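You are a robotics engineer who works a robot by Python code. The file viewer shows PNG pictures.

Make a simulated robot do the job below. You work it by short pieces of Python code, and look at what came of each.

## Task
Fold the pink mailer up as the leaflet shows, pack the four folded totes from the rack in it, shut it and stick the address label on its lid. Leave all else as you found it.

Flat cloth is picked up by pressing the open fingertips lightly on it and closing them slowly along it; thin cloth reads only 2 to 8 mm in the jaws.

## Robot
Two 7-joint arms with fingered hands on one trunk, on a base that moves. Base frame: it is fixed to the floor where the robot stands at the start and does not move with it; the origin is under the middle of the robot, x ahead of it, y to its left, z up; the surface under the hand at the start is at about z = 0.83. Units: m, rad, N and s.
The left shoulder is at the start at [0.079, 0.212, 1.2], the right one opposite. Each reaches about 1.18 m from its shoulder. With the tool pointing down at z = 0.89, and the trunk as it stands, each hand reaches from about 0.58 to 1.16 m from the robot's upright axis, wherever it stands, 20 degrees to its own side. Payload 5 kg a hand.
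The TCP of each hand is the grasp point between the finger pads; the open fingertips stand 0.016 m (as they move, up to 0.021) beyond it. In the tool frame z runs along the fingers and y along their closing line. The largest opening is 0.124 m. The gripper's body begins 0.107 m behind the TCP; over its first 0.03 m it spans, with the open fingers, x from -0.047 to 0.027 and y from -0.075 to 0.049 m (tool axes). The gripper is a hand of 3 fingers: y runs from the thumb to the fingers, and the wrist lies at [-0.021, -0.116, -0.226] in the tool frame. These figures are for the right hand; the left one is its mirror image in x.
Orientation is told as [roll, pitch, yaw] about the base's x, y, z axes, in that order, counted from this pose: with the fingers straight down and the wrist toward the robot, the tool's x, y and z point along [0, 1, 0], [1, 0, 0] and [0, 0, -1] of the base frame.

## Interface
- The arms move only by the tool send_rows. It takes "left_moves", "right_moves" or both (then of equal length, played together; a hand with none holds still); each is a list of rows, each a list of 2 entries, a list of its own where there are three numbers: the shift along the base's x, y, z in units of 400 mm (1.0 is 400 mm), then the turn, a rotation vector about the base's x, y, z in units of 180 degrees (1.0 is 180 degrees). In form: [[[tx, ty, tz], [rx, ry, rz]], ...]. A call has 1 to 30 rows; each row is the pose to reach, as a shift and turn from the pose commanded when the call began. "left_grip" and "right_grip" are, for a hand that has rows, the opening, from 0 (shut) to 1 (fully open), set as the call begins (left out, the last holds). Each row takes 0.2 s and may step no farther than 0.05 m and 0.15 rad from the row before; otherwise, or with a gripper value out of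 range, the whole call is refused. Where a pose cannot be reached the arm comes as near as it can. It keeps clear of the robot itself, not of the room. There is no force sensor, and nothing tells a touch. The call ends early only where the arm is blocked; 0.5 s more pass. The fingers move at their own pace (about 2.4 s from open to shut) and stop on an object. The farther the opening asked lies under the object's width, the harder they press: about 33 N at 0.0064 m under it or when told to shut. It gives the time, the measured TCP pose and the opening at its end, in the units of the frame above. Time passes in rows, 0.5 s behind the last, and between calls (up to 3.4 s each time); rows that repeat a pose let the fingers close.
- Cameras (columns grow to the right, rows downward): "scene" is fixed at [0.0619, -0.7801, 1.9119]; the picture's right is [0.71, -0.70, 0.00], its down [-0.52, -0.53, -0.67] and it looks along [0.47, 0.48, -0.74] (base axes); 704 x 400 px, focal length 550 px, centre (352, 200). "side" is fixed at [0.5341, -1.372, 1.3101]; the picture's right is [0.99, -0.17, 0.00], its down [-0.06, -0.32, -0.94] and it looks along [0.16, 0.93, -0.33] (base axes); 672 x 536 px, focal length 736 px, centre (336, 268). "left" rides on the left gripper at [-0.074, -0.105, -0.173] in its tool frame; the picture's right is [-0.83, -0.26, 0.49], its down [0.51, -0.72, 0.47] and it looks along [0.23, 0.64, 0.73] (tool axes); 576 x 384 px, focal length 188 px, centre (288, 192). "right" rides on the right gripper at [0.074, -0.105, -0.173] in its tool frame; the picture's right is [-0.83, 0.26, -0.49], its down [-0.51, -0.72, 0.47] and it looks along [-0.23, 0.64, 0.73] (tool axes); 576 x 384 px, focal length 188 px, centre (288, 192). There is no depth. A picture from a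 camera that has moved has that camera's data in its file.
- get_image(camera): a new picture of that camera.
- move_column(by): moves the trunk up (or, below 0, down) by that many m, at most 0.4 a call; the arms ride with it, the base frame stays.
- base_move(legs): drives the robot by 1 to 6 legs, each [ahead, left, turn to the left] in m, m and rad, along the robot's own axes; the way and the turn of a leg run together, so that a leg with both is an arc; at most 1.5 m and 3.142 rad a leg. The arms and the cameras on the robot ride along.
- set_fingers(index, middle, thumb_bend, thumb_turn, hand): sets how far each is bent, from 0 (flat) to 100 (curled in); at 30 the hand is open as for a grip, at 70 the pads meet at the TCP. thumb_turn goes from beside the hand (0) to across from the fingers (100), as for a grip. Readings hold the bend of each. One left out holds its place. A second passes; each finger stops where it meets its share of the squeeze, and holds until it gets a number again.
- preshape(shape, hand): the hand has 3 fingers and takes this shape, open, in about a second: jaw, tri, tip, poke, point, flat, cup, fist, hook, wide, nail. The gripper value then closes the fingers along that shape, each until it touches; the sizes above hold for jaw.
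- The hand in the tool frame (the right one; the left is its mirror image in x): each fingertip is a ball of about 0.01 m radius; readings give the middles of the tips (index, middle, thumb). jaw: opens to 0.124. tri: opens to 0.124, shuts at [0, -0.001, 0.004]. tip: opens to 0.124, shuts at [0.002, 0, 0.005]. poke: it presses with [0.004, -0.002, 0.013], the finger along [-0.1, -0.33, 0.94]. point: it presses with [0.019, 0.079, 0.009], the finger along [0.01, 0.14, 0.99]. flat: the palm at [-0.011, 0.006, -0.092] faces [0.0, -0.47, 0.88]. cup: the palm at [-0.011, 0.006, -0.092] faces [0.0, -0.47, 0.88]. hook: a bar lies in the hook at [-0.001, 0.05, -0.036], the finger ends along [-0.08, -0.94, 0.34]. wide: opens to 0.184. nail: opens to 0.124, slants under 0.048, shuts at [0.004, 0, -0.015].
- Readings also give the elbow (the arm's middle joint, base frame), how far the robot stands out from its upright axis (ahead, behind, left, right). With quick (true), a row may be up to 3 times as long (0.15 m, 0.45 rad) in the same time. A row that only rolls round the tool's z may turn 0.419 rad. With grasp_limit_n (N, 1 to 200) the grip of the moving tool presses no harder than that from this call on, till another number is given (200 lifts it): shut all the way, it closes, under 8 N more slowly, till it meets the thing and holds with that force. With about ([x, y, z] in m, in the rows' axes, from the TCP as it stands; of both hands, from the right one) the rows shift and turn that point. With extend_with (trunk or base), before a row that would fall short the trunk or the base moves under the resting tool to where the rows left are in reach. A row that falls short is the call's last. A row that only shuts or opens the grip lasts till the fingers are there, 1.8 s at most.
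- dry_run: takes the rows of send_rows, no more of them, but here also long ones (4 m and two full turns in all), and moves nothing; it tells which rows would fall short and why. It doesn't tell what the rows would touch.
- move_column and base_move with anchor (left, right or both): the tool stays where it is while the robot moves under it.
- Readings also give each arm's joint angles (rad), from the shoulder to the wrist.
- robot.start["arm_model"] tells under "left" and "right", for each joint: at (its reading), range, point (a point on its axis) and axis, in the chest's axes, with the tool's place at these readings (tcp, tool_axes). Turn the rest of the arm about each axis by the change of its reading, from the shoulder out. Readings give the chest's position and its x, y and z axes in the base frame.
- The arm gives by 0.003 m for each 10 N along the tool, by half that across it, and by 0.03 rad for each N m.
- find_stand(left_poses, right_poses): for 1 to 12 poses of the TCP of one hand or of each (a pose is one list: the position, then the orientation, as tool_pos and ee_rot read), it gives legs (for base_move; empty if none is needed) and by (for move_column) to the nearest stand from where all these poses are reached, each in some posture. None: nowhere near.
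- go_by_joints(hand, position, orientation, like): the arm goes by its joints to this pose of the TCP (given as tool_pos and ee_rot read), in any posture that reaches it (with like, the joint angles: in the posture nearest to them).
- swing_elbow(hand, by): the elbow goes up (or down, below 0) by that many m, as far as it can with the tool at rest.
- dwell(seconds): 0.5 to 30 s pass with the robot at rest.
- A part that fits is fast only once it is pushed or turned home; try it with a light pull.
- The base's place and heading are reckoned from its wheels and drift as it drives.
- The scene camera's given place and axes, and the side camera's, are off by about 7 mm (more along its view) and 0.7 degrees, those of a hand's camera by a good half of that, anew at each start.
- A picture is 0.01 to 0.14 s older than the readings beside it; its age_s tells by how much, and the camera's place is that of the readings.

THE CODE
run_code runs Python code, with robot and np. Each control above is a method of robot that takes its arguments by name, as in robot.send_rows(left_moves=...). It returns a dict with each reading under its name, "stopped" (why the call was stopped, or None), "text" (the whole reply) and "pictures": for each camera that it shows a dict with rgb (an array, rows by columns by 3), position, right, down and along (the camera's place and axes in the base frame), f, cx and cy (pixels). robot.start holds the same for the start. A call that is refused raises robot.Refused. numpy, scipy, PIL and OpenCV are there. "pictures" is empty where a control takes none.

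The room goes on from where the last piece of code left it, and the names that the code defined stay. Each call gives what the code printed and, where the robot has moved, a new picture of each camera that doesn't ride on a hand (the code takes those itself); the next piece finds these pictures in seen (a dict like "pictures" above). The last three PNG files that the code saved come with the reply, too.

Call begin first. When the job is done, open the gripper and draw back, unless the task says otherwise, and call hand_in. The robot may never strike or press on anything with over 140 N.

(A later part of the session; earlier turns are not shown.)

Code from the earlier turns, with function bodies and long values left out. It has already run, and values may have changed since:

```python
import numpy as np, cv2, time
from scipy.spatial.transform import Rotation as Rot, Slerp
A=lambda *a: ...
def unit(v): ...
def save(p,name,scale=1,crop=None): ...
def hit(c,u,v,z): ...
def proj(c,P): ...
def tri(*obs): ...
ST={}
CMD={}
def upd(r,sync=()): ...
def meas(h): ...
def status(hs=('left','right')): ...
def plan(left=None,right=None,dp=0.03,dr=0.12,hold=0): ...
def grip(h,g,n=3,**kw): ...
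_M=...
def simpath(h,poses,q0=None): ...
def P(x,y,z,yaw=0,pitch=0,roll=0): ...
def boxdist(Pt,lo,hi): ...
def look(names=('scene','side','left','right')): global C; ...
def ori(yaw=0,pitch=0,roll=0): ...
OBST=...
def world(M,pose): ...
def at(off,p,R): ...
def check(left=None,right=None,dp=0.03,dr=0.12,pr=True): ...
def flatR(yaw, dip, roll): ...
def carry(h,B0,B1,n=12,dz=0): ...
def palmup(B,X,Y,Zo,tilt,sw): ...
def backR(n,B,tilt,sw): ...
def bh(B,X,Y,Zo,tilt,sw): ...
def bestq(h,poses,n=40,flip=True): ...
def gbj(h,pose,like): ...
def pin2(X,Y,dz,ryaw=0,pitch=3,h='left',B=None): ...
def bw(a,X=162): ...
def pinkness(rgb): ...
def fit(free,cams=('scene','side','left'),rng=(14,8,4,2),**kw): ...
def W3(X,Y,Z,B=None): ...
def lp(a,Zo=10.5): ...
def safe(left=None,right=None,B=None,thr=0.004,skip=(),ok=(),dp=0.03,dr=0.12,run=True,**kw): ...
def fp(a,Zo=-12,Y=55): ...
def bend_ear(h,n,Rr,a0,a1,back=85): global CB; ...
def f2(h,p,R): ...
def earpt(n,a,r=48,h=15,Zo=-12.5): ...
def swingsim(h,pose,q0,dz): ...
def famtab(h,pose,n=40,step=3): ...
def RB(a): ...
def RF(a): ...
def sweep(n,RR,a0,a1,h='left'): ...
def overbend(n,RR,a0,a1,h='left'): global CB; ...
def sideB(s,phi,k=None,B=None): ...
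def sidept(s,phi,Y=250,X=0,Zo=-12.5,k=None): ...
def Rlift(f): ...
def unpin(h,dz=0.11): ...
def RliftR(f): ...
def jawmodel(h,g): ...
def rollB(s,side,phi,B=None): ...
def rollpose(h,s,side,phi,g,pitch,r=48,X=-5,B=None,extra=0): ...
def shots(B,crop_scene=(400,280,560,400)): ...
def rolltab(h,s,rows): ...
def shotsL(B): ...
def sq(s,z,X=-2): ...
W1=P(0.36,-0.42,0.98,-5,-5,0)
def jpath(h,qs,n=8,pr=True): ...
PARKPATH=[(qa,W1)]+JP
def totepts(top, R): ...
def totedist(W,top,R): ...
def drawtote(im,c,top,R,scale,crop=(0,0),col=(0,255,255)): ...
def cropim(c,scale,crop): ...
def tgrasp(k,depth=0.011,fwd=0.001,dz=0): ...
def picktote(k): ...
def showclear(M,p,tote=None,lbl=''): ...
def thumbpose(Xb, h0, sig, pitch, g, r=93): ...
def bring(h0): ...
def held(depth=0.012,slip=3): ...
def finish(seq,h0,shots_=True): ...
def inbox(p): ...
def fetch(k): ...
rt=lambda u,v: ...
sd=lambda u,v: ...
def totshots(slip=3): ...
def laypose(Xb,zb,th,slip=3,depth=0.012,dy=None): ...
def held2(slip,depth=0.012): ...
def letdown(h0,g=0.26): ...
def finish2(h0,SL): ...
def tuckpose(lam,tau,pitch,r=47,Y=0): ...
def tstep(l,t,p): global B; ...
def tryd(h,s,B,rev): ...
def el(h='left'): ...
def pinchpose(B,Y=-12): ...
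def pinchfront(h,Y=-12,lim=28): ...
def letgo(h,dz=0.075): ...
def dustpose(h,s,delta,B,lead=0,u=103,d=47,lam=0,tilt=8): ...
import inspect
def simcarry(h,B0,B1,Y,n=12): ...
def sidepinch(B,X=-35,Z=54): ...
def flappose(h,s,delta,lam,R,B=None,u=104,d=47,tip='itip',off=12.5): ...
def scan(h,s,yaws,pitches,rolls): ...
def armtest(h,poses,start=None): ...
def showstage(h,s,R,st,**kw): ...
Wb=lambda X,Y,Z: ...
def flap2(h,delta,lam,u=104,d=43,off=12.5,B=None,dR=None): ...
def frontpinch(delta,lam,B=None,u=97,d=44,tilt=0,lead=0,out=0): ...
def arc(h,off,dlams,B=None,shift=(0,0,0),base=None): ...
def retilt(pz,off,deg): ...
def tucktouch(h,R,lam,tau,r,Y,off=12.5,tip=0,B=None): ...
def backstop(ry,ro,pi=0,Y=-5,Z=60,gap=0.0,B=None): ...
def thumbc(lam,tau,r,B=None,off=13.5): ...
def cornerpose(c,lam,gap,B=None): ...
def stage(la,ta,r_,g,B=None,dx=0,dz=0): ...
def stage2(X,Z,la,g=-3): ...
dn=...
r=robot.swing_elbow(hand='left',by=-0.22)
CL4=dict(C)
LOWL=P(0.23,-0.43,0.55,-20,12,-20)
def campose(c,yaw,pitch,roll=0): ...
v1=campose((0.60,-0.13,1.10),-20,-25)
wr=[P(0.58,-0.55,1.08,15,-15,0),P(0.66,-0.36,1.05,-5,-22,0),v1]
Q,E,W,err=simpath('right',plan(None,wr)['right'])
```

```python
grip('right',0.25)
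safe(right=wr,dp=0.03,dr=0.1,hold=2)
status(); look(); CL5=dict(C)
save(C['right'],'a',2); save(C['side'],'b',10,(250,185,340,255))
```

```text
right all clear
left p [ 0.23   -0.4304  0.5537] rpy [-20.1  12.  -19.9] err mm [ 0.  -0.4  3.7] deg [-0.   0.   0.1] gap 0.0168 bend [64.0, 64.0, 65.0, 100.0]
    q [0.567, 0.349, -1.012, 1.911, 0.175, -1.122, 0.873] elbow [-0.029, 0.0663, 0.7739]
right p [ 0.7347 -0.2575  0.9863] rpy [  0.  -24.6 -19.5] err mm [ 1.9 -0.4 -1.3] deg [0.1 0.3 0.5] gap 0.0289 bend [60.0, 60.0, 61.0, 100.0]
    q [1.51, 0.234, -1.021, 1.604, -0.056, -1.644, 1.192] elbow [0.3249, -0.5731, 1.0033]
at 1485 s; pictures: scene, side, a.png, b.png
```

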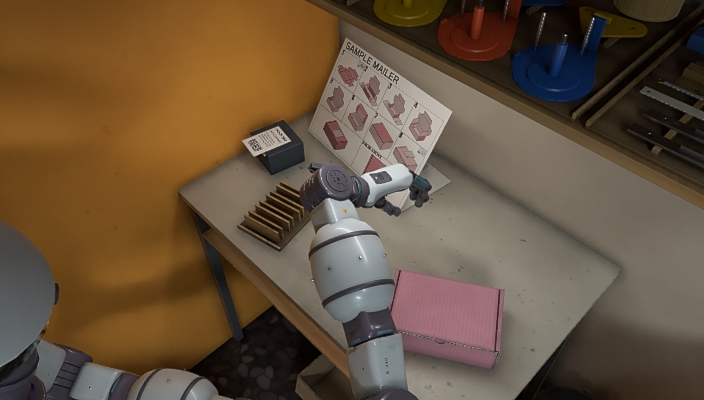

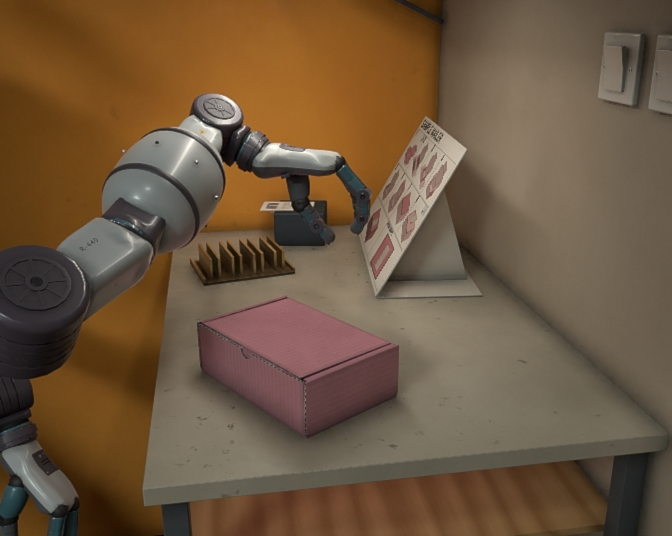

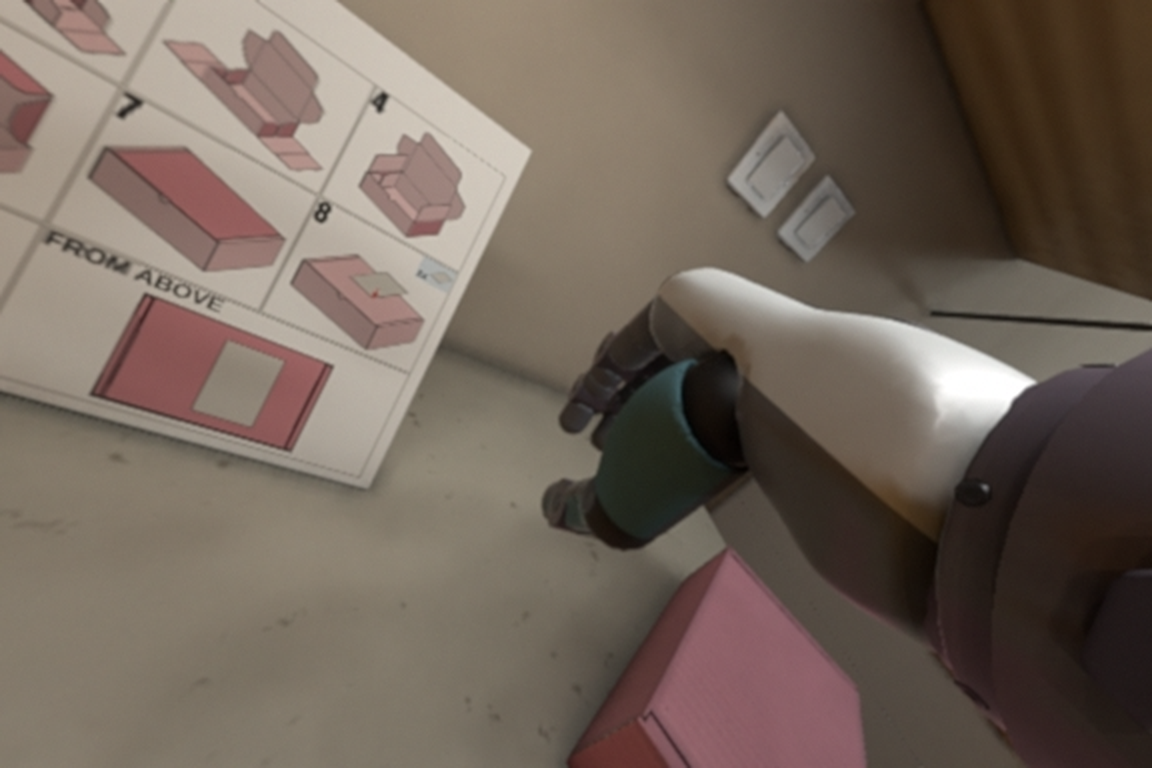

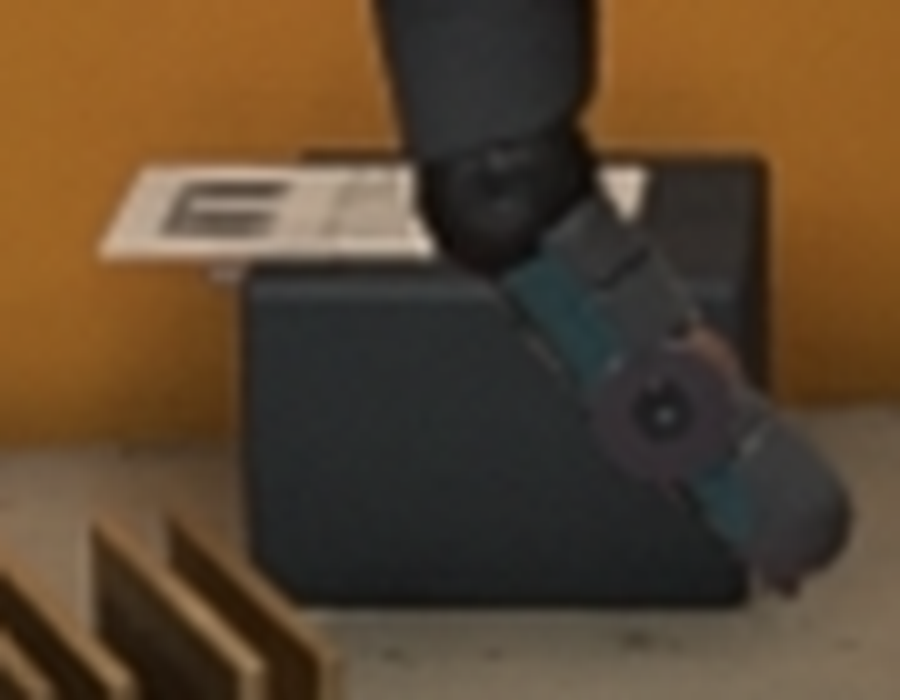

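```python
import cv2
from PIL import Image, ImageDraw
def rect(img,src,W=242,H=158,m=40,s=3):
    dst=np.float32([[m,m],[m+W,m],[m+W,m+H],[m,m+H]])*s
    Hm=cv2.getPerspectiveTransform(np.float32(src)-0.5,dst)
    o=cv2.warpPerspective(img,Hm,((W+2*m)*s,(H+2*m)*s),flags=cv2.INTER_CUBIC)
    im=Image.fromarray(o); d=ImageDraw.Draw(im)
    d.line([((m+W/2)*s,0),((m+W/2)*s,im.size[1])],fill=(0,255,255)); d.line([(0,(m+H/2)*s),(im.size[0],(m+H/2)*s)],fill=(0,255,255))
    return im
a=rect(np.asarray(CL5['right']['rgb']),np.array([(146,293),(333,365),(291,451),(91,393)])/2)
b=rect(np.asarray(CL4['scene']['rgb']),np.array([(433,745),(583,872),(520,997),(375,870)])/6+A(300,30))
a.save('a.png'); b.save('b.png')
save(CL5['right'],'c',6,(130,95,240,190))
```

```text
at 1485 s; pictures: a.png, b.png, c.png
```

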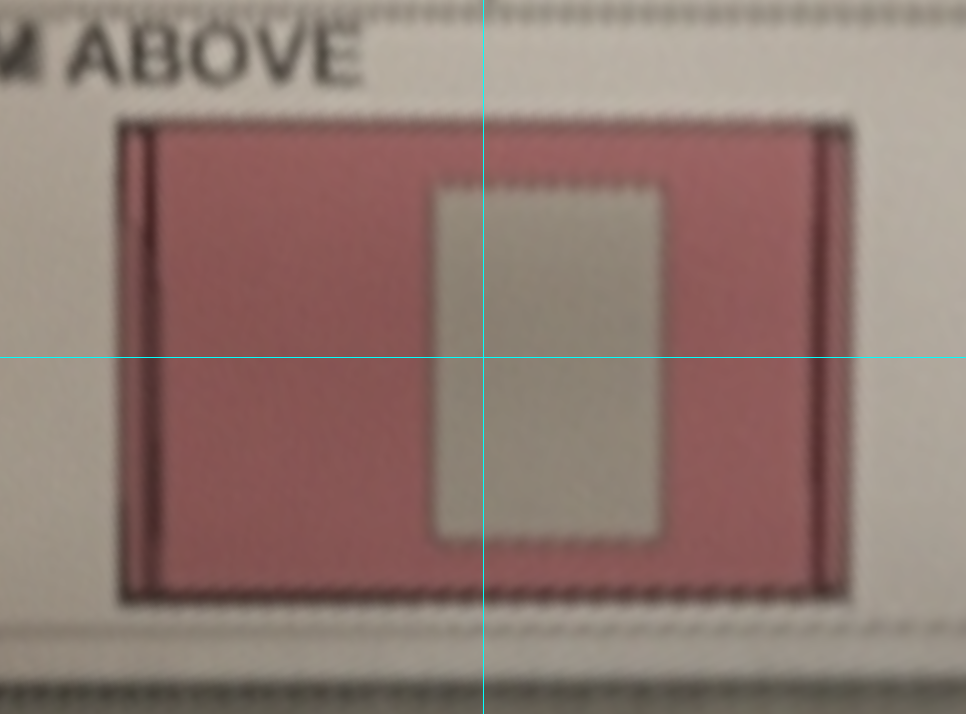

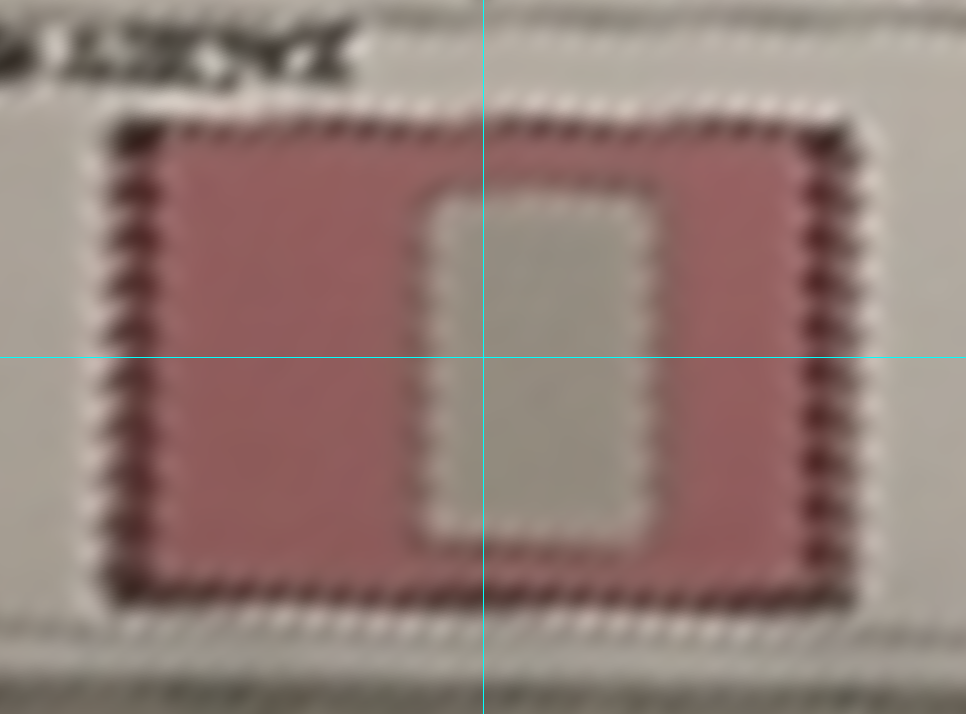

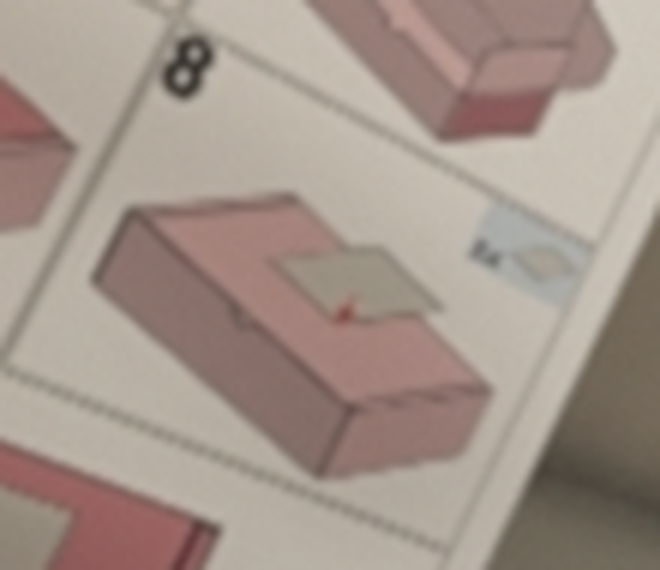

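```python
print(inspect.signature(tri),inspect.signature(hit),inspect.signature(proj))
def ray(c,uv):
    d=np.array(c['along'])+np.array(c['right'])*(uv[0]-c['cx'])/c['f']+np.array(c['down'])*(uv[1]-c['cy'])/c['f']; return np.array(c['position']),unit(d)
def tri2(obs):
    Am=np.zeros((3,3)); b=np.zeros(3)
    for c,uv in obs:
        o,d=ray(c,uv); Pm_=np.eye(3)-np.outer(d,d); Am+=Pm_; b+=Pm_@o
    x=np.linalg.solve(Am,b); return x,[round(np.linalg.norm(np.cross(x-ray(c,uv)[0],ray(c,uv)[1]))*1000,1) for c,uv in obs]
print(CL4['scene']['position'],CL4['scene'].keys())
sc={'NL':(97,284),'NR':(195,413),'FR':(490,289),'FL':(388,166)}; sd={'NR':(100,255),'NL':(145,165),'FR':(626,257),'FL':(647,168)}
LAB={}
for k in sc:
    x,e=tri2([(CL4['scene'],np.array(sc[k])/8+A(230,105)),(CL4['side'],np.array(sd[k])/10+A(250,185))]); LAB[k]=x; print(k,x.round(4),e)
print(np.linalg.norm(LAB['NR']-LAB['FR']),np.linalg.norm(LAB['NL']-LAB['FL']),np.linalg.norm(LAB['NR']-LAB['NL']),np.linalg.norm(LAB['FR']-LAB['FL']))
d=LAB['FR']+LAB['FL']-LAB['NR']-LAB['NL']; print(np.degrees(np.arctan2(d[1],d[0])))
print(OBST)
```

```text
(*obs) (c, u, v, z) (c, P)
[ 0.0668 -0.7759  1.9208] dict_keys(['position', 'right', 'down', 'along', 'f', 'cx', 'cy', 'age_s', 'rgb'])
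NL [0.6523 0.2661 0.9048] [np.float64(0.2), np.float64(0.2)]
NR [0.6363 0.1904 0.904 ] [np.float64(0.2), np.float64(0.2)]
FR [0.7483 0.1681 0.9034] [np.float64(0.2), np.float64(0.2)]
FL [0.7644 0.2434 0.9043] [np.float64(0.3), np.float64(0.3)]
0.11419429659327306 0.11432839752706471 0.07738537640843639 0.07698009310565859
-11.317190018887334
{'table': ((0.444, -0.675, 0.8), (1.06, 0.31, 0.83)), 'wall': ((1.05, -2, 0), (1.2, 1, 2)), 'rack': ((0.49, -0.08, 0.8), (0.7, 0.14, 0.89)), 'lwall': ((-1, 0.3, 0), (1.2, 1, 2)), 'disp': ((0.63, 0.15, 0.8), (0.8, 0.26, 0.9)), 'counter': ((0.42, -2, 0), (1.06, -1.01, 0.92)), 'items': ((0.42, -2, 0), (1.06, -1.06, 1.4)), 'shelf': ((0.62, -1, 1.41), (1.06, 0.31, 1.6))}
at 1485 s; pictures: none, as the robot has not moved
```

```python
c=CL4['scene']
for nm,uv,z in (('rack',(238,228),0.836),('rack',(281,250),0.836),('rack',(322,206),0.836),('racktop',(281,182),0.885),('racktop',(245,216),0.885),('tablecorner',(178,192),0.83),('disp bottom NR',(230+333/8,105+560/8),0.83),('disp bottom FR',(230+598/8,105+442/8),0.83),('disp top NL',(230+160/8,105+222/8),0.903),('disp top FL',(230+428/8,105+118/8),0.903),('disp top NR',(230+305/8,105+410/8),0.903)):
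    print(nm,np.round(hit(c,*uv,z),3))
LC=sum(LAB.values())/4; la_=np.radians(-11.3); LU=A(np.cos(la_),np.sin(la_),0); LV=A(-np.sin(la_),np.cos(la_),0); LN=(LAB['NL']+LAB['NR'])/2; LN[2]=0.904
Mg,ty=jawmodel('right',0.2); Mc=jawmodel('right',0)[0]
def labelpose(yaw,pitch,ins=10,side=-8,back=0,up=0):
    R=ori(yaw,pitch,0); c=LN+LU*ins/1000+LV*side/1000+A(0,0,-0.011+up)
    p,_=at(A(0,-0.011,0.003),c,R); return p-back*LU,R
def lclear(M,pz):
    Pm,lm=M; X=pz[0]+Pm[:,:3]@pz[1].T; r=Pm[:,3]; out={}
    for k in('table','rack'): d=boxdist(X,*OBST[k])-r; i=d.argmin(); out[k]=(round(d[i]*1000),str(lm[i]))
    d=0.31-X[:,1]-r; i=d.argmin(); out['wall']=(round(d[i]*1000),str(lm[i]))
    Xl=np.c_[(X-LN)@LU,(X-LN)@LV,X[:,2]]
    for k,lo,hi in (('disp',(0.0315,-0.058,0.8),(0.145,0.058,0.9035)),('bar',(0.024,-0.05,0.896),(0.0315,0.05,0.9035))):
        d=boxdist(Xl,lo,hi)-r; i=d.argmin(); out[k]=(round(d[i]*1000),str(lm[i]))
    return out
for yw,pi in ((5,-65),(10,-65),(10,-68),(15,-65),(8,-70)):
    pz=labelpose(yw,pi); Pm,lm=Mc; X=pz[0]+Pm[:,:3]@pz[1].T
    print(yw,pi,pz[0].round(3),lclear(Mc,pz),[(str(l),round((X[i]-LN)@LU*1000),round((X[i,2]-0.904)*1000)) for i,l in enumerate(lm) if 'tip' in l])
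    print('    ',famtab('right',pz,n=24))
```

```text
Traceback (most recent call last):
  File "code250", line 3, in <module>
    print(nm,np.round(hit(c,*uv,z),3))
                      ~~~^^^^^^^^^
TypeError: ray() takes 2 positional arguments but 3 were given
at 1485 s; pictures: none, as the robot has not moved
```

```python
import dis
dis.dis(hit)
users=[k for k,v in list(globals().items()) if callable(v) and hasattr(v,'__code__') and 'ray' in v.__code__.co_names]; print(users)
```

```text
21           RESUME                   0

 22           LOAD_GLOBAL              1 (ray + NULL)
              LOAD_FAST_LOAD_FAST      1 (c, u)
              LOAD_FAST                2 (v)
              CALL                     3
              STORE_FAST               4 (d)
              LOAD_GLOBAL              3 (A + NULL)
              LOAD_FAST                0 (c)
              LOAD_CONST               1 ('position')
              BINARY_SUBSCR
              CALL                     1
              STORE_FAST_LOAD_FAST    85 (o, o)
              LOAD_FAST_LOAD_FAST     67 (d, z)
              LOAD_FAST                5 (o)
              LOAD_CONST               2 (2)
              BINARY_SUBSCR
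              BINARY_OP               10 (-)
              BINARY_OP                5 (*)
              LOAD_FAST                4 (d)
              LOAD_CONST               2 (2)
              BINARY_SUBSCR
              BINARY_OP               11 (/)
              BINARY_OP                0 (+)
              RETURN_VALUE
['hit', 'hitp', 'tri', 'tri2']
at 1485 s; pictures: none, as the robot has not moved
```

```python
def ray(c,u,v):
    return unit(np.array(c['along'])+np.array(c['right'])*(u-c['cx'])/c['f']+np.array(c['down'])*(v-c['cy'])/c['f'])
def tri2(obs):
    Am=np.zeros((3,3)); b=np.zeros(3)
    for c,uv in obs:
        o,d=np.array(c['position']),ray(c,*uv); Pm_=np.eye(3)-np.outer(d,d); Am+=Pm_; b+=Pm_@o
    x=np.linalg.solve(Am,b); return x,[round(float(np.linalg.norm(np.cross(x-np.array(c['position']),ray(c,*uv))))*1000,1) for c,uv in obs]
c=CL4['scene']
for nm,uv,z in (('rack',(238,228),0.836),('rack',(281,250),0.836),('rack',(322,206),0.836),('racktop',(281,182),0.885),('racktop',(245,216),0.885),('tablecorner',(178,192),0.83),('disp bottom NR',(230+333/8,105+560/8),0.83),('disp bottom FR',(230+598/8,105+442/8),0.83),('disp top NL',(230+160/8,105+222/8),0.903),('disp top FL',(230+428/8,105+118/8),0.903),('disp top NR',(230+305/8,105+410/8),0.903)):
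    print(nm,np.round(hit(c,*uv,z),3))
LC=sum(LAB.values())/4; la_=np.radians(-11.3); LU=A(np.cos(la_),np.sin(la_),0); LV=A(-np.sin(la_),np.cos(la_),0); LN=(LAB['NL']+LAB['NR'])/2; LN[2]=0.904
Mg,ty=jawmodel('right',0.2); Mc=jawmodel('right',0)[0]
def labelpose(yaw,pitch,ins=10,side=-8,back=0,up=0):
    R=ori(yaw,pitch,0); c=LN+LU*ins/1000+LV*side/1000+A(0,0,-0.011+up)
    p,_=at(A(0,-0.011,0.003),c,R); return p-back*LU,R
def lclear(M,pz):
    Pm,lm=M; X=pz[0]+Pm[:,:3]@pz[1].T; r=Pm[:,3]; out={}
    for k in('table','rack'): d=boxdist(X,*OBST[k])-r; i=d.argmin(); out[k]=(round(d[i]*1000),str(lm[i]))
    d=0.31-X[:,1]-r; i=d.argmin(); out['wall']=(round(d[i]*1000),str(lm[i]))
    Xl=np.c_[(X-LN)@LU,(X-LN)@LV,X[:,2]]
    for k,lo,hi in (('disp',(0.0315,-0.058,0.8),(0.145,0.058,0.9035)),('bar',(0.024,-0.05,0.896),(0.0315,0.05,0.9035))):
        d=boxdist(Xl,lo,hi)-r; i=d.argmin(); out[k]=(round(d[i]*1000),str(lm[i]))
    return out
for yw,pi in ((5,-65),(10,-65),(10,-68),(15,-65),(8,-70)):
    pz=labelpose(yw,pi); Pm,lm=Mc; X=pz[0]+Pm[:,:3]@pz[1].T
    print(yw,pi,pz[0].round(3),lclear(Mc,pz),[(str(l),round((X[i]-LN)@LU*1000),round((X[i,2]-0.904)*1000)) for i,l in enumerate(lm) if 'tip' in l])
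    print('    ',famtab('right',pz,n=24))
```

```text
rack [0.48  0.073 0.836]
rack [ 0.513 -0.06   0.836]
rack [ 0.683 -0.024  0.836]
racktop [0.636 0.081 0.885]
racktop [0.497 0.054 0.885]
tablecorner [0.443 0.297 0.83 ]
disp bottom NR [0.666 0.166 0.83 ]
disp bottom FR [0.771 0.145 0.83 ]
disp top NL [0.689 0.279 0.903]
disp top FL [0.793 0.255 0.903]
disp top NR [0.664 0.166 0.903]
5 -65 [0.654 0.219 0.904] {'table': (21, 'wrist'), 'rack': (18, 'wrist'), 'wall': (17, 'cam'), 'disp': (0, 'mtip'), 'bar': (-2, 'mtip')} [('itip', 18, 7), ('mtip', 24, 7), ('ttip', 10, -11)]
     
10 -65 [0.654 0.219 0.904] {'table': (19, 'wrist'), 'rack': (4, 'wrist'), 'wall': (35, 'cam'), 'disp': (0, 'mtip'), 'bar': (-2, 'mtip')} [('itip', 17, 7), ('mtip', 25, 7), ('ttip', 10, -11)]
     
10 -68 [0.654 0.219 0.904] {'table': (8, 'wrist'), 'rack': (1, 'wrist'), 'wall': (35, 'cam'), 'disp': (1, 'mtip'), 'bar': (-2, 'mtip')} [('itip', 16, 8), ('mtip', 25, 8), ('ttip', 10, -11)]
     
15 -65 [0.654 0.219 0.904] {'table': (16, 'wrist'), 'rack': (-8, 'wrist'), 'wall': (54, 'cam'), 'disp': (-1, 'mtip'), 'bar': (-2, 'mtip')} [('itip', 15, 7), ('mtip', 26, 7), ('ttip', 10, -11)]
     
8 -70 [0.653 0.219 0.904] {'table': (2, 'wrist'), 'rack': (6, 'wrist'), 'wall': (27, 'cam'), 'disp': (2, 'mtip'), 'bar': (-1, 'mtip')} [('itip', 15, 8), ('mtip', 24, 8), ('ttip', 10, -11)]
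at 1485 s; pictures: none, as the robot has not moved
```

```python
OBST['rack']=((0.48,-0.062,0.8),(0.685,0.115,0.887))
for yw,pi in ((10,-65),(20,-62)):
    pz=labelpose(yw,pi); p0,R0=CMD['right']
    row=[((pz[0]-p0)/0.4).tolist(),(Rot.from_matrix(pz[1]@R0.T).as_rotvec()/np.pi).tolist()]
    r=robot.dry_run(right_moves=[row]); print(yw,pi,r['text'][:900]); print()
def labelposeL(yaw,pitch,ins=10,side=-8,back=0,up=0):
    return labelpose(yaw,pitch,ins,side,back,up)
McL=jawmodel('left',0)[0]
for yw,pi in ((0,-65),(10,-65),(20,-65),(15,-68)):
    pz=labelposeL(yw,pi); print(yw,pi,lclear(McL,pz)); print('    ',famtab('left',pz,n=24))
```

```text
10 -65 right hand would fall short: row 1 (row 1: joint 2 at its end (1 is at the shoulder); short by 0.018 m and 0.035 rad; the last pose is in reach with the trunk moved by -0.1 m; with extend_with the robot looks for a place from which the rows are in reach)
right fingertips at the last pose, as now bent (base frame): [[0.669, 0.229, 0.925], [0.673, 0.205, 0.925], [0.648, 0.217, 0.879]]

20 -62 right hand would fall short: row 1 (row 1: joint 2 at its end (1 is at the shoulder); short by 0.069 m and 0.157 rad; no clear posture reaches the last pose from here; it does with the base 0.071 m ahead and 0.071 to the left; it does with the tool turned by [-0.087, 0.489, 0.157] rad about the base axes; with extend_with the robot looks for a place from which the rows are in reach)
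right fingertips at the last pose, as now bent (base frame): [[0.659, 0.216, 0.929], [0.663, 0.193, 0.922], [0.652, 0.222, 0.878]]

0 -65 {'table': (-49, 'wrist'), 'rack': (73, 'cam'), 'wall': (-49, 'wrist'), 'disp': (10, 'itip'), 'bar': (3, 'itip')}
     z0.79 y0.04 r-0.05 m0.6 | z0.80 y0.08 r-0.05 m0.5 | z0.80 y0.09 r-0.05 m0.7 | z0.80 y0.10 r-0.05 m0.4 | z0.83 y-0.06 r-0.05 m0.4 | z0.89 y0.26 r-0.05 m0.0 | z0.98 y0.33 r-0.05 m1.0 | z1.02 y0.34 r-0.05 m0.1
10 -65 {'table': (-47, 'wrist'), 'rack': (42, 'cam'), 'wall': (-9, 'wrist'), 'disp': (8, 'itip'), 'bar': (1, 'itip')}
     z0.78 y0.03 r-0.04 m0.6 | z0.78 y0.04 r-0.04 m0.5 | z0.78 y-0.01 r-0.04 m0.5 | z0.85 y0.22 r-0.04 m1.0 | z0.92 y0.29 r-0.04 m1.1 | z0.96 y0.32 r-0.04 m0.2 | z1.01 y0.34 r-0.04 m0.3 | z1.03 y0.35 r-0.04 m0.3
20 -65 {'table': (-44, 'wrist'), 'rack': (13, 'cam'), 'wall': (32, 'wrist'), 'disp': (6, 'itip'), 'bar': (-1, 'itip')}
     z0.77 y-0.02 r-0.03 m0.5 | z0.79 y0.12 r-0.03 m0.8 | z0.83 y0.19 r-0.03 m1.0 | z0.85 y0.21 r-0.03 m1.0 | z0.89 y0.27 r-0.03 m1.0 | z0.91 y0.28 r-0.03 m0.5 | z1.00 y0.34 r-0.03 m0.6 | z1.05 y0.35 r-0.03 m0.6
15 -68 {'table': (-49, 'wrist'), 'rack': (32, 'cam'), 'wall': (10, 'wrist'), 'disp': (7, 'itip'), 'bar': (1, 'itip')}
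     z0.78 y0.01 r-0.04 m0.5 | z0.78 y-0.03 r-0.04 m0.4 | z0.81 y0.16 r-0.04 m0.9 | z0.85 y0.22 r-0.04 m1.1 | z0.92 y0.29 r-0.04 m0.3 | z0.94 y0.30 r-0.04 m0.4 | z0.99 y0.33 r-0.04 m0.4 | z1.03 y0.34 r-0.04 m0.5
at 1485 s; pictures: scene, side
```

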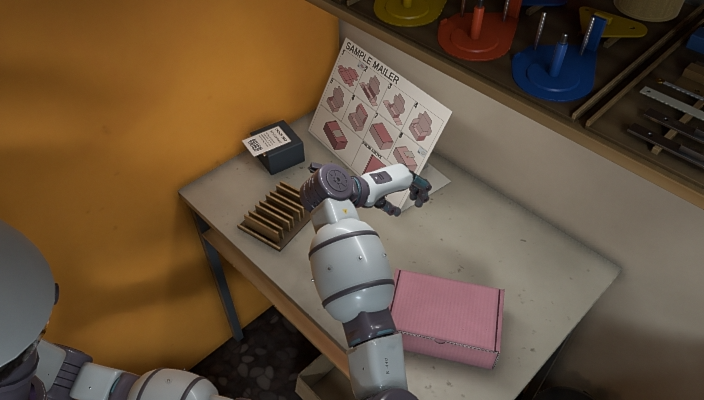

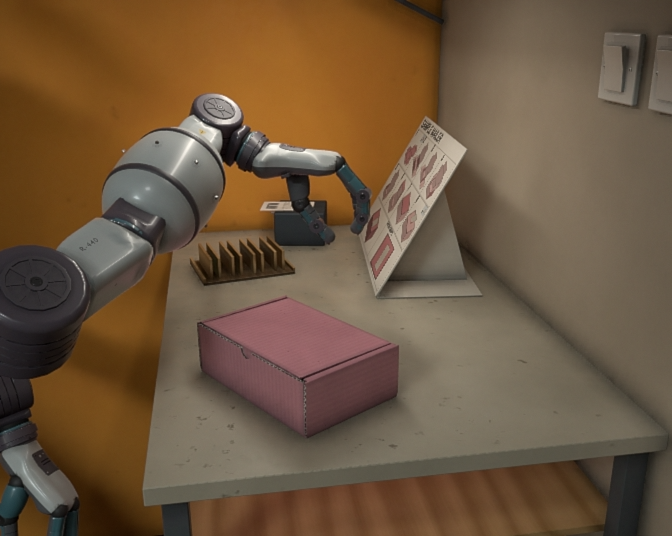

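```python
R0=np.array([[0,1,0],[1,0,0],[0,0,-1.]])
print(ori(0,0,0), np.degrees(Rot.from_matrix(CMD['right'][1]@ori(-20,-25,0).T).magnitude()))
import types, builtins
used=set()
def names(co):
    for ins in dis.get_instructions(co):
        if ins.opname=='LOAD_GLOBAL': used.add(ins.argval)
    for k in co.co_consts:
        if isinstance(k,types.CodeType): names(k)
for k in ('ori','P','at','move','go','safe','check','_chk','plan','simpath','ik','fk','family','famtab','upd','meas','status','grip','shp','look','save','overlay','fit','fitedge','pT','pW','inbox','clear','hmodel','jawmodel','report','world','boxdist','proj','hit','rel'):
    if k in globals(): names(globals()[k].__code__)
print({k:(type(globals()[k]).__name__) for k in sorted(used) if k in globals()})
```

```text
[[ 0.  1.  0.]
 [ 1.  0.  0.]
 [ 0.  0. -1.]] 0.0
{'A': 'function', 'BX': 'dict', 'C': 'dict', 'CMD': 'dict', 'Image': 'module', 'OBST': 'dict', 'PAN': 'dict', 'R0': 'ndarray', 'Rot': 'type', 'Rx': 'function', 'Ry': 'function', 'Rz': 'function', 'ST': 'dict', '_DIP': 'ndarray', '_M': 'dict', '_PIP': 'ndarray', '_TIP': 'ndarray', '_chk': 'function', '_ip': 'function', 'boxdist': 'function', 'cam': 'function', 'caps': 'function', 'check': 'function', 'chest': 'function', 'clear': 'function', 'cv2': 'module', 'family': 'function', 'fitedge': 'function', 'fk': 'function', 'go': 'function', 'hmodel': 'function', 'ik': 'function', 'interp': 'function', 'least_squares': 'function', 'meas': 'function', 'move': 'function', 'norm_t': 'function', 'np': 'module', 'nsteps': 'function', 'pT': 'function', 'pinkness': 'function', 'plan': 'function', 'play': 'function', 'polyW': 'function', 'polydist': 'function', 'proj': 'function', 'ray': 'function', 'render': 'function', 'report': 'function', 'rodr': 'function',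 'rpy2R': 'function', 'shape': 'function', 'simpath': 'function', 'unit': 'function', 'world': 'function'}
at 1485 s; pictures: none, as the robot has not moved
```

```python
def dry1(h,pz):
    pa,Ra=CMD[h]; row=[((pz[0]-pa)/0.4).tolist(),(Rot.from_matrix(pz[1]@Ra.T).as_rotvec()/np.pi).tolist()]
    return robot.dry_run(**{h+'_moves':[row]})['text']
for yw,pit in ((15,-63),(20,-62),(25,-60)):
    pz=labelpose(yw,pit); print('R',yw,pit,lclear(Mc,pz)); print('    ',famtab('right',pz,n=24)); print('    ',dry1('right',pz)[:300])
for yw,pit in ((5,-65),(10,-65),(20,-65),(15,-68)):
    pz=labelpose(yw,pit); print('L',yw,pit,lclear(McL,pz)); print('    ',famtab('left',pz,n=24))
print(ST['trunk travel left (down, up)'],ST['chest position'],ST['stands out'])
```

```text
R 15 -63 {'table': (24, 'wrist'), 'rack': (5, 'wrist'), 'wall': (54, 'cam'), 'disp': (-1, 'mtip'), 'bar': (-3, 'mtip')}
     
     every row is in reach
right fingertips at the last pose, as now bent (base frame): [[0.669, 0.23, 0.924], [0.675, 0.207, 0.924], [0.647, 0.216, 0.879]]
R 20 -62 {'table': (25, 'wrist'), 'rack': (-6, 'wrist'), 'wall': (70, 'itip'), 'disp': (-2, 'mtip'), 'bar': (-3, 'mtip')}
     z0.94 y-0.29 r-0.00 m0.0 | z0.94 y-0.29 r-0.00 m0.0 | z0.94 y-0.29 r-0.00 m0.0 | z0.94 y-0.29 r-0.00 m0.0 | z0.94 y-0.29 r-0.00 m0.0 | z0.94 y-0.29 r-0.00 m0.0 | z0.95 y-0.29 r-0.00 m0.0 | z1.01 y-0.30 r-0.00 m0.1
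     every row is in reach
right fingertips at the last pose, as now bent (base frame): [[0.668, 0.232, 0.924], [0.677, 0.209, 0.924], [0.647, 0.216, 0.879]]
R 25 -60 {'table': (32, 'wrist'), 'rack': (-7, 'wrist'), 'wall': (69, 'itip'), 'disp': (-3, 'mtip'), 'bar': (-3, 'mtip')}
     z0.91 y-0.29 r-0.01 m0.0 | z0.91 y-0.29 r-0.01 m0.0 | z0.91 y-0.29 r-0.01 m0.0 | z0.91 y-0.29 r-0.01 m0.0 | z0.91 y-0.29 r-0.01 m0.0 | z0.93 y-0.30 r-0.01 m0.1 | z0.93 y-0.30 r-0.01 m0.1 | z1.00 y-0.32 r-0.01 m0.1
     every row is in reach
right fingertips at the last pose, as now bent (base frame): [[0.668, 0.233, 0.923], [0.678, 0.212, 0.923], [0.647, 0.215, 0.879]]
L 5 -65 {'table': (23, 'wrist'), 'rack': (8, 'cam'), 'wall': (38, 'wrist'), 'disp': (2, 'itip'), 'bar': (-2, 'itip')}
     z0.77 y-0.02 r0.02 m0.5 | z0.80 y0.14 r0.02 m0.8 | z0.81 y0.16 r0.02 m0.8 | z0.82 y0.17 r0.02 m0.8 | z0.82 y-0.14 r0.02 m0.2 | z0.83 y0.19 r0.02 m0.8 | z1.03 y0.36 r0.02 m0.7 | z1.09 y0.37 r0.02 m0.6
L 10 -65 {'table': (23, 'wrist'), 'rack': (-4, 'cam'), 'wall': (60, 'wrist'), 'disp': (2, 'itip'), 'bar': (-2, 'itip')}
     z0.77 y-0.01 r0.02 m0.5 | z0.78 y0.08 r0.02 m0.7 | z0.79 y0.10 r0.02 m0.7 | z0.80 y0.13 r0.02 m0.8 | z0.81 y0.16 r0.02 m0.8 | z0.86 y0.24 r0.02 m0.8 | z1.02 y0.35 r0.02 m0.8 | z1.08 y0.37 r0.02 m0.7
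L 20 -65 {'table': (19, 'wrist'), 'rack': (-19, 'cam'), 'wall': (64, 'm2'), 'disp': (1, 'itip'), 'bar': (-2, 'itip')}
     z0.77 y-0.02 r0.01 m0.5 | z0.77 y-0.01 r0.01 m0.5 | z0.77 y-0.05 r0.01 m0.4 | z0.78 y0.07 r0.01 m0.7 | z0.81 y0.15 r0.01 m0.7 | z0.93 y0.30 r0.01 m0.7 | z1.01 y0.34 r0.01 m0.7 | z1.08 y0.36 r0.01 m0.7
L 15 -68 {'table': (10, 'wrist'), 'rack': (-15, 'cam'), 'wall': (64, 'm2'), 'disp': (3, 'itip'), 'bar': (-1, 'itip')}
     z0.77 y0.02 r0.00 m0.6 | z0.77 y0.04 r0.00 m0.6 | z0.77 y0.05 r0.00 m0.6 | z0.78 y0.07 r0.00 m0.7 | z0.79 y0.10 r0.00 m0.8 | z0.90 y0.27 r0.00 m0.8 | z1.01 y0.35 r0.00 m0.8 | z1.07 y0.36 r0.00 m0.8
[-0.427, 0.137] [-0.1039, -0.28, 1.2399] [0.944, 0.261, 0.432, 0.379]
at 1485 s; pictures: scene, side
```

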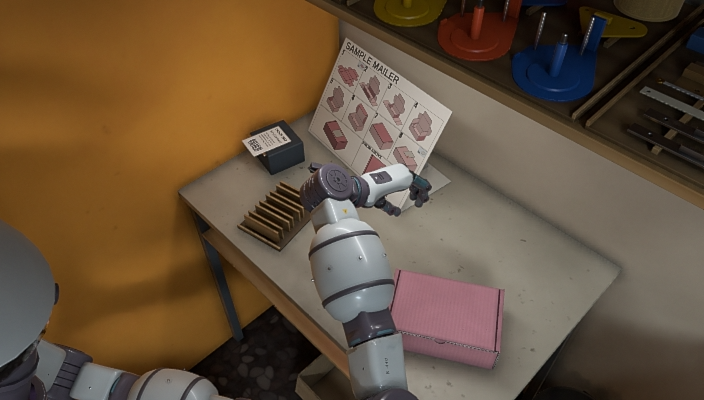

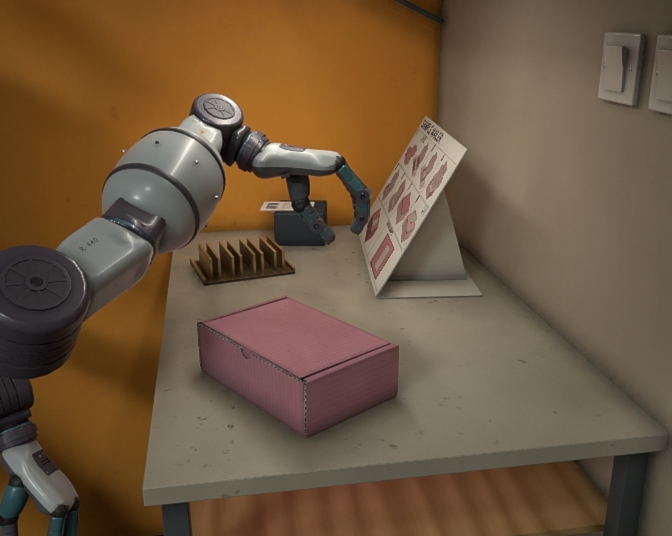

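```python
wr=[P(0.66,-0.24,1.06,-10,-35,0),P(0.62,-0.08,1.08,8,-52,0)]
safe(right=wr,run=False)
safe(right=wr,dp=0.03,dr=0.1)
status()
r=robot.move_column(by=-0.12,anchor='right'); upd(r); print(r['stopped'],r['chest position'],r['chest axes'],r['robot x, y, heading'])
CMD['left']=meas('left')
status()
```

```text
right all clear
right maxerr 0.0000 qend [ 1.52  0.21 -1.25  1.9  -0.38 -1.41  1.23] margin [1.44 0.61 1.31 0.59 2.48 0.34 1.77] 
   elbow min [ 0.32 -0.61  1.  ] max [ 0.33 -0.56  1.01] wrist end [ 0.38 -0.14  1.13] rack 0.145 table 0.118 shelf 0.195
   counter 0.343
right all clear
left p [ 0.2296 -0.4307  0.5537] rpy [-20.1  12.  -19.9] err mm [-0.4 -0.7  3.7] deg [-0.   0.   0.1] gap 0.0168 bend [64.0, 64.0, 65.0, 100.0]
    q [0.567, 0.347, -1.012, 1.909, 0.175, -1.121, 0.873] elbow [-0.0273, 0.0664, 0.773]
right p [ 0.6203 -0.0799  1.0785] rpy [ -0.4 -51.6   8.4] err mm [ 0.3  0.1 -1.5] deg [-0.3  0.3  0.1] gap 0.0289 bend [60.0, 60.0, 61.0, 100.0]
    q [1.527, 0.208, -1.253, 1.901, -0.367, -1.405, 1.232] elbow [0.3307, -0.5606, 1.0038]
None [-0.0833, -0.2803, 1.128] [[0.8227, -0.0022, -0.5685], [0.0028, 1.0, 0.0001], [0.5685, -0.0017, 0.8227]] [-0.162, -0.2809, -0.009]
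left p [ 0.2311 -0.4303  0.4303] rpy [-20.2  12.3 -19.9] err mm [0. 0. 0.] deg [0. 0. 0.] gap 0.0168 bend [64.0, 64.0, 65.0, 100.0]
    q [0.419, 0.162, -0.726, 1.922, 0.094, -1.15, 0.531] elbow [-0.1276, -0.0164, 0.6448]
right p [ 0.6212 -0.0814  1.0812] rpy [ -0.2 -51.7   8.5] err mm [ 1.2 -1.4  1.2] deg [-0.2  0.3  0.3] gap 0.0289 bend [60.0, 60.0, 61.0, 100.0]
    q [1.744, 0.152, -1.122, 1.97, -0.234, -1.518, 1.075] elbow [0.3736, -0.5327, 0.9328]
at 1489 s; pictures: scene, side
```

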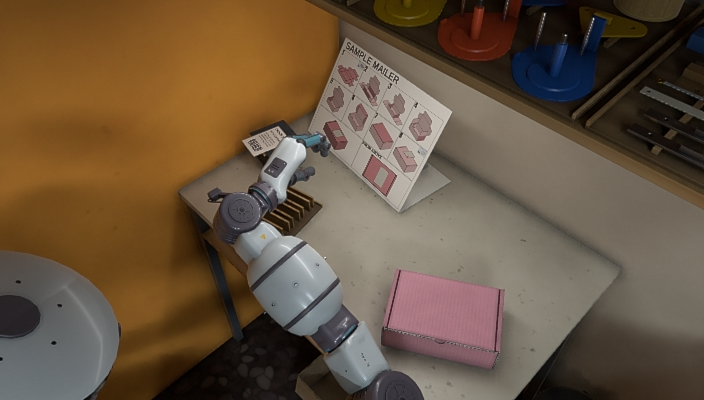

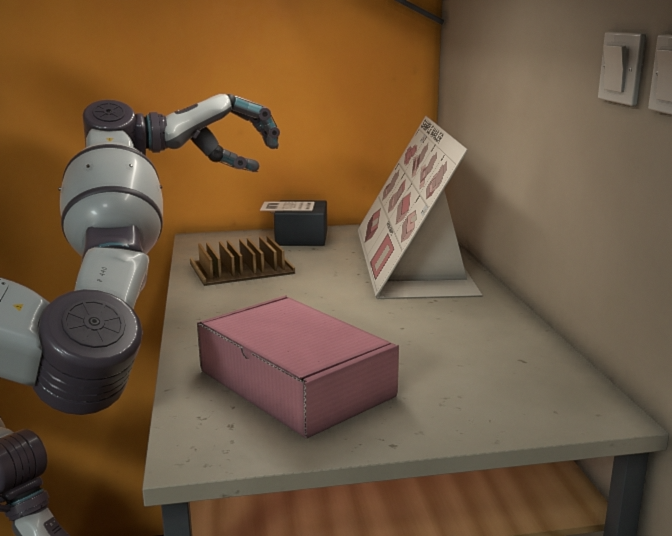

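```python
for yw,pit in ((6,-65),(10,-65),(10,-62)):
    pz=labelpose(yw,pit); pre=labelpose(yw,pit,back=0.04,up=0.012); hi=labelpose(yw,pit,back=0.04,up=0.08)
    print(yw,pit,lclear(Mg,pz),lclear(Mg,pre)); print('   ',famtab('right',pz,n=30,step=2))
    check(right=[hi,pre,pz])
    Q,E,W,err=simpath('right',plan(None,[hi,pre,pz])['right']); print('   ',Q[-1].round(2),E[-1].round(3),err.max())
```

```text
6 -65 {'table': (21, 'wrist'), 'rack': (32, 'wrist'), 'wall': (20, 'cam'), 'disp': (8, 'mtip'), 'bar': (8, 'mtip')} {'table': (50, 'wrist'), 'rack': (61, 'wrist'), 'wall': (12, 'cam'), 'disp': (42, 'mtip'), 'bar': (36, 'mtip')}
    
right maxerr 0.0614 qend [ 1.9  -0.37 -1.79  1.06 -0.41 -1.46  1.79] margin [1.02 0.03 0.77 0.59 2.18 0.45 1.21] 
   elbow min [ 0.32 -0.51  0.92] max [ 0.37 -0.29  1.01] wrist end [0.42 0.14 0.88] rack -0.005 table -0.027 shelf 0.300
   counter 0.429
    [ 1.9  -0.37 -1.79  1.06 -0.41 -1.46  1.79] [ 0.347 -0.287  0.99 ] 0.06144467108942315
10 -65 {'table': (19, 'wrist'), 'rack': (18, 'wrist'), 'wall': (35, 'cam'), 'disp': (8, 'mtip'), 'bar': (8, 'mtip')} {'table': (49, 'wrist'), 'rack': (50, 'wrist'), 'wall': (27, 'cam'), 'disp': (41, 'mtip'), 'bar': (36, 'mtip')}
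    
right maxerr 0.0170 qend [ 1.68 -0.37 -1.5   1.07 -0.75 -1.26  1.64] margin [1.16 0.03 1.05 0.59 2.1  0.5  1.36] 
   elbow min [ 0.31 -0.51  0.9 ] max [ 0.37 -0.29  0.96] wrist end [0.41 0.15 0.89] rack 0.003 table -0.016 shelf 0.299
   counter 0.427
    [ 1.68 -0.37 -1.5   1.07 -0.75 -1.26  1.64] [ 0.316 -0.286  0.914] 0.016987383296149156
10 -62 {'table': (31, 'wrist'), 'rack': (22, 'wrist'), 'wall': (35, 'cam'), 'disp': (8, 'mtip'), 'bar': (8, 'mtip')} {'table': (54, 'ttip'), 'rack': (54, 'wrist'), 'wall': (27, 'cam'), 'disp': (40, 'mtip'), 'bar': (34, 'mtip')}
    
right maxerr 0.0151 qend [ 1.72 -0.37 -1.52  1.08 -0.65 -1.27  1.63] margin [1.13 0.03 1.04 0.59 2.19 0.49 1.38] 
   elbow min [ 0.32 -0.51  0.91] max [ 0.37 -0.29  0.98] wrist end [0.41 0.15 0.91] rack 0.005 table -0.003 shelf 0.298
   counter 0.428
    [ 1.72 -0.37 -1.52  1.08 -0.65 -1.27  1.63] [ 0.322 -0.286  0.927] 0.015134218849205787
at 1489 s; pictures: none, as the robot has not moved
```

```python
r=robot.move_column(by=0.12,anchor='right'); upd(r); print(r['stopped'],r['chest position'],r['chest axes'])
CMD['left']=meas('left'); CMD['right']=P(0.62,-0.08,1.08,8,-52,0)
status()
wr=[P(0.64,-0.26,1.07,5,-35,0),P(0.63,-0.47,1.03,31,0,0)]
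safe(right=wr,run=False)
```

```text
None [-0.1033, -0.2805, 1.2421] [[0.8854, -0.0025, -0.4649], [0.0028, 1.0, 0.0], [0.4649, -0.0013, 0.8854]]
left p [ 0.2302 -0.4306  0.5507] rpy [-20.3  12.3 -20.1] err mm [0. 0. 0.] deg [0. 0. 0.] gap 0.0168 bend [64.0, 64.0, 65.0, 100.0]
    q [0.264, 0.066, -0.621, 1.904, 0.094, -1.176, 0.394] elbow [-0.1615, -0.0597, 0.7596]
right p [ 0.6209 -0.0821  1.0794] rpy [ -0.2 -51.7   8.4] err mm [ 0.9 -2.1 -0.6] deg [-0.2  0.3  0.3] gap 0.0289 bend [60.0, 60.0, 61.0, 100.0]
    q [1.525, 0.211, -1.255, 1.901, -0.367, -1.401, 1.236] elbow [0.3274, -0.5597, 1.0033]
right all clear
right maxerr 0.0000 qend [ 1.66  0.86 -0.99  1.79  1.19 -1.27  0.29] margin [1.31 0.65 1.33 0.46 1.67 0.58 1.78] 
   elbow min [ 0.23 -0.83  1.  ] max [ 0.33 -0.58  1.12] wrist end [ 0.54 -0.55  1.26] rack 0.158 table 0.123 shelf 0.088
   counter 0.219
at 1492 s; pictures: scene, side
```

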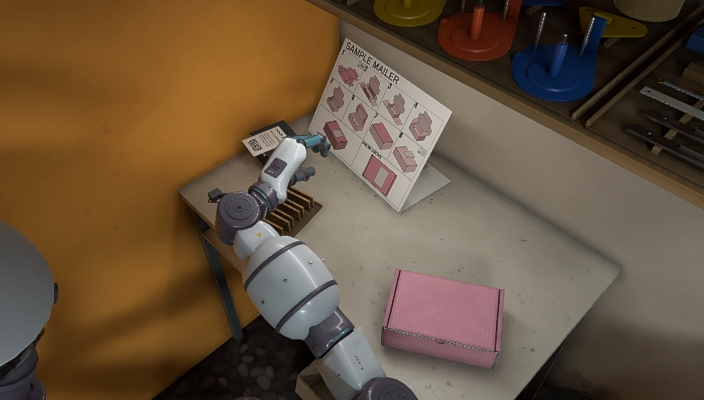

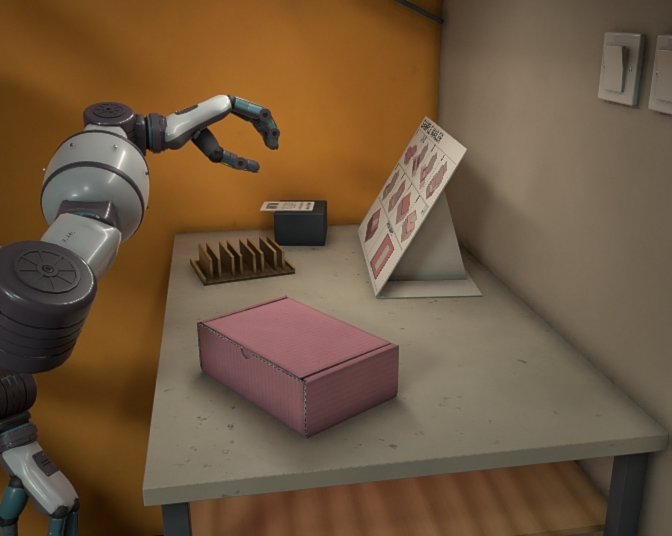

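```python
safe(right=wr,dp=0.03,dr=0.1)
LYW,LPI=4,-66
gz=labelpose(LYW,LPI,side=-4); pre=labelpose(LYW,LPI,side=-4,back=0.04,up=0.012); hi=labelpose(LYW,LPI,side=-4,back=0.05,up=0.05)
upL=[P(0.28,-0.28,0.66,-15,-15,-10),P(0.33,-0.14,0.84,-10,-45,0),P(0.40,0.0,0.97,-3,-60,0),P(0.50,0.14,0.99,3,-65,0),hi]
def trace(h,wps,q0=None):
    for k in range(1,len(wps)+1):
        o=plan(**{h:wps[:k]})[h]; Q,E,W,err=simpath(h,o,q0); rg=_M[h][5]
        print(k,wps[k-1][0].round(2),'q',Q[-1].round(2),'elbow',E[-1].round(2),'wrist',W[-1].round(2),'err %.3f m %.2f'%(err.max(),np.minimum(Q-rg[:,0],rg[:,1]-Q).min()))
trace('left',upL+[pre,gz,hi,P(0.52,0.05,1.0,0,-65,0),P(0.54,-0.25,0.99,-8,-68,0),P(0.57,-0.42,0.93,-10,-75,0)])
print(lclear(jawmodel('left',0.2)[0],gz),lclear(jawmodel('left',0.2)[0],pre),lclear(jawmodel('left',0.2)[0],hi))
check(left=upL+[pre,gz])
```

```text
right all clear
1 [ 0.28 -0.28  0.66] q [ 0.08  0.3  -0.48  2.25 -0.08 -0.84  0.39] elbow [-0.24  0.06  0.8 ] wrist [ 0.13 -0.18  0.84] err 0.000 m 0.26
2 [ 0.33 -0.14  0.84] q [-0.11  0.33 -0.18  2.48 -0.33 -0.44  0.49] elbow [-0.31  0.08  0.84] wrist [ 0.1  -0.08  0.91] err 0.003 m 0.03
3 [0.4  0.   0.97] q [-0.04  0.71  0.04  2.48 -0.78 -0.48  1.33] elbow [-0.23  0.25  0.9 ] wrist [0.15 0.04 0.97] err 0.013 m 0.03
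4 [0.5  0.14 0.99] q [ 0.12  0.75  0.2   2.23 -0.72 -0.37  1.44] elbow [-0.17  0.26  0.9 ] wrist [0.25 0.15 0.98] err 0.013 m 0.03
5 [0.61 0.23 0.95] q [ 0.39  0.68  0.17  1.86 -0.8  -0.12  1.48] elbow [-0.08  0.24  0.86] wrist [0.35 0.24 0.94] err 0.013 m 0.03
6 [0.62 0.23 0.92] q [ 0.42  0.57  0.2   1.79 -0.87 -0.02  1.45] elbow [-0.07  0.19  0.83] wrist [0.36 0.23 0.9 ] err 0.013 m 0.03
7 [0.66 0.22 0.9 ] q [ 0.52  0.52  0.16  1.69 -0.9   0.01  1.42] elbow [-0.03  0.17  0.82] wrist [0.4  0.23 0.89] err 0.013 m 0.03
8 [0.61 0.23 0.95] q [ 0.39  0.68  0.17  1.86 -0.81 -0.13  1.49] elbow [-0.08  0.24  0.86] wrist [0.35 0.24 0.94] err 0.013 m 0.03
9 [0.52 0.05 1.  ] q [ 0.28  0.78 -0.04  2.28 -0.71 -0.52  1.37] elbow [-0.12  0.27  0.89] wrist [0.27 0.07 0.99] err 0.013 m 0.03
10 [ 0.54 -0.25  0.99] q [ 0.61  0.38 -0.59  2.21 -0.92 -0.66  1.1 ] elbow [0.   0.09 0.79] wrist [ 0.29 -0.19  0.97] err 0.013 m 0.03
11 [ 0.57 -0.42  0.93] q [ 0.64  0.06 -0.71  1.83 -1.61 -0.55  1.54] elbow [ 0.01 -0.07  0.76] wrist [ 0.33 -0.36  0.88] err 0.013 m 0.03
{'table': (19, 'wrist'), 'rack': (12, 'cam'), 'wall': (29, 'wrist'), 'disp': (9, 'itip'), 'bar': (9, 'itip')} {'table': (48, 'cam'), 'rack': (50, 'cam'), 'wall': (21, 'wrist'), 'disp': (45, 'itip'), 'bar': (39, 'itip')} {'table': (86, 'wrist'), 'rack': (70, 'cam'), 'wall': (20, 'wrist'), 'disp': (70, 'ttip'), 'bar': (63, 'ttip')}
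left maxerr 0.0133 qend [ 0.52  0.52  0.16  1.69 -0.9   0.01  1.42] margin [1.04 0.51 1.96 0.03 1.96 0.86 1.52] 
   elbow min [-0.31 -0.04  0.76] max [-0.03  0.26  0.91] wrist end [0.4  0.23 0.89] rack 0.053 table -0.013 shelf 0.456
at 1495 s; pictures: scene, side
```

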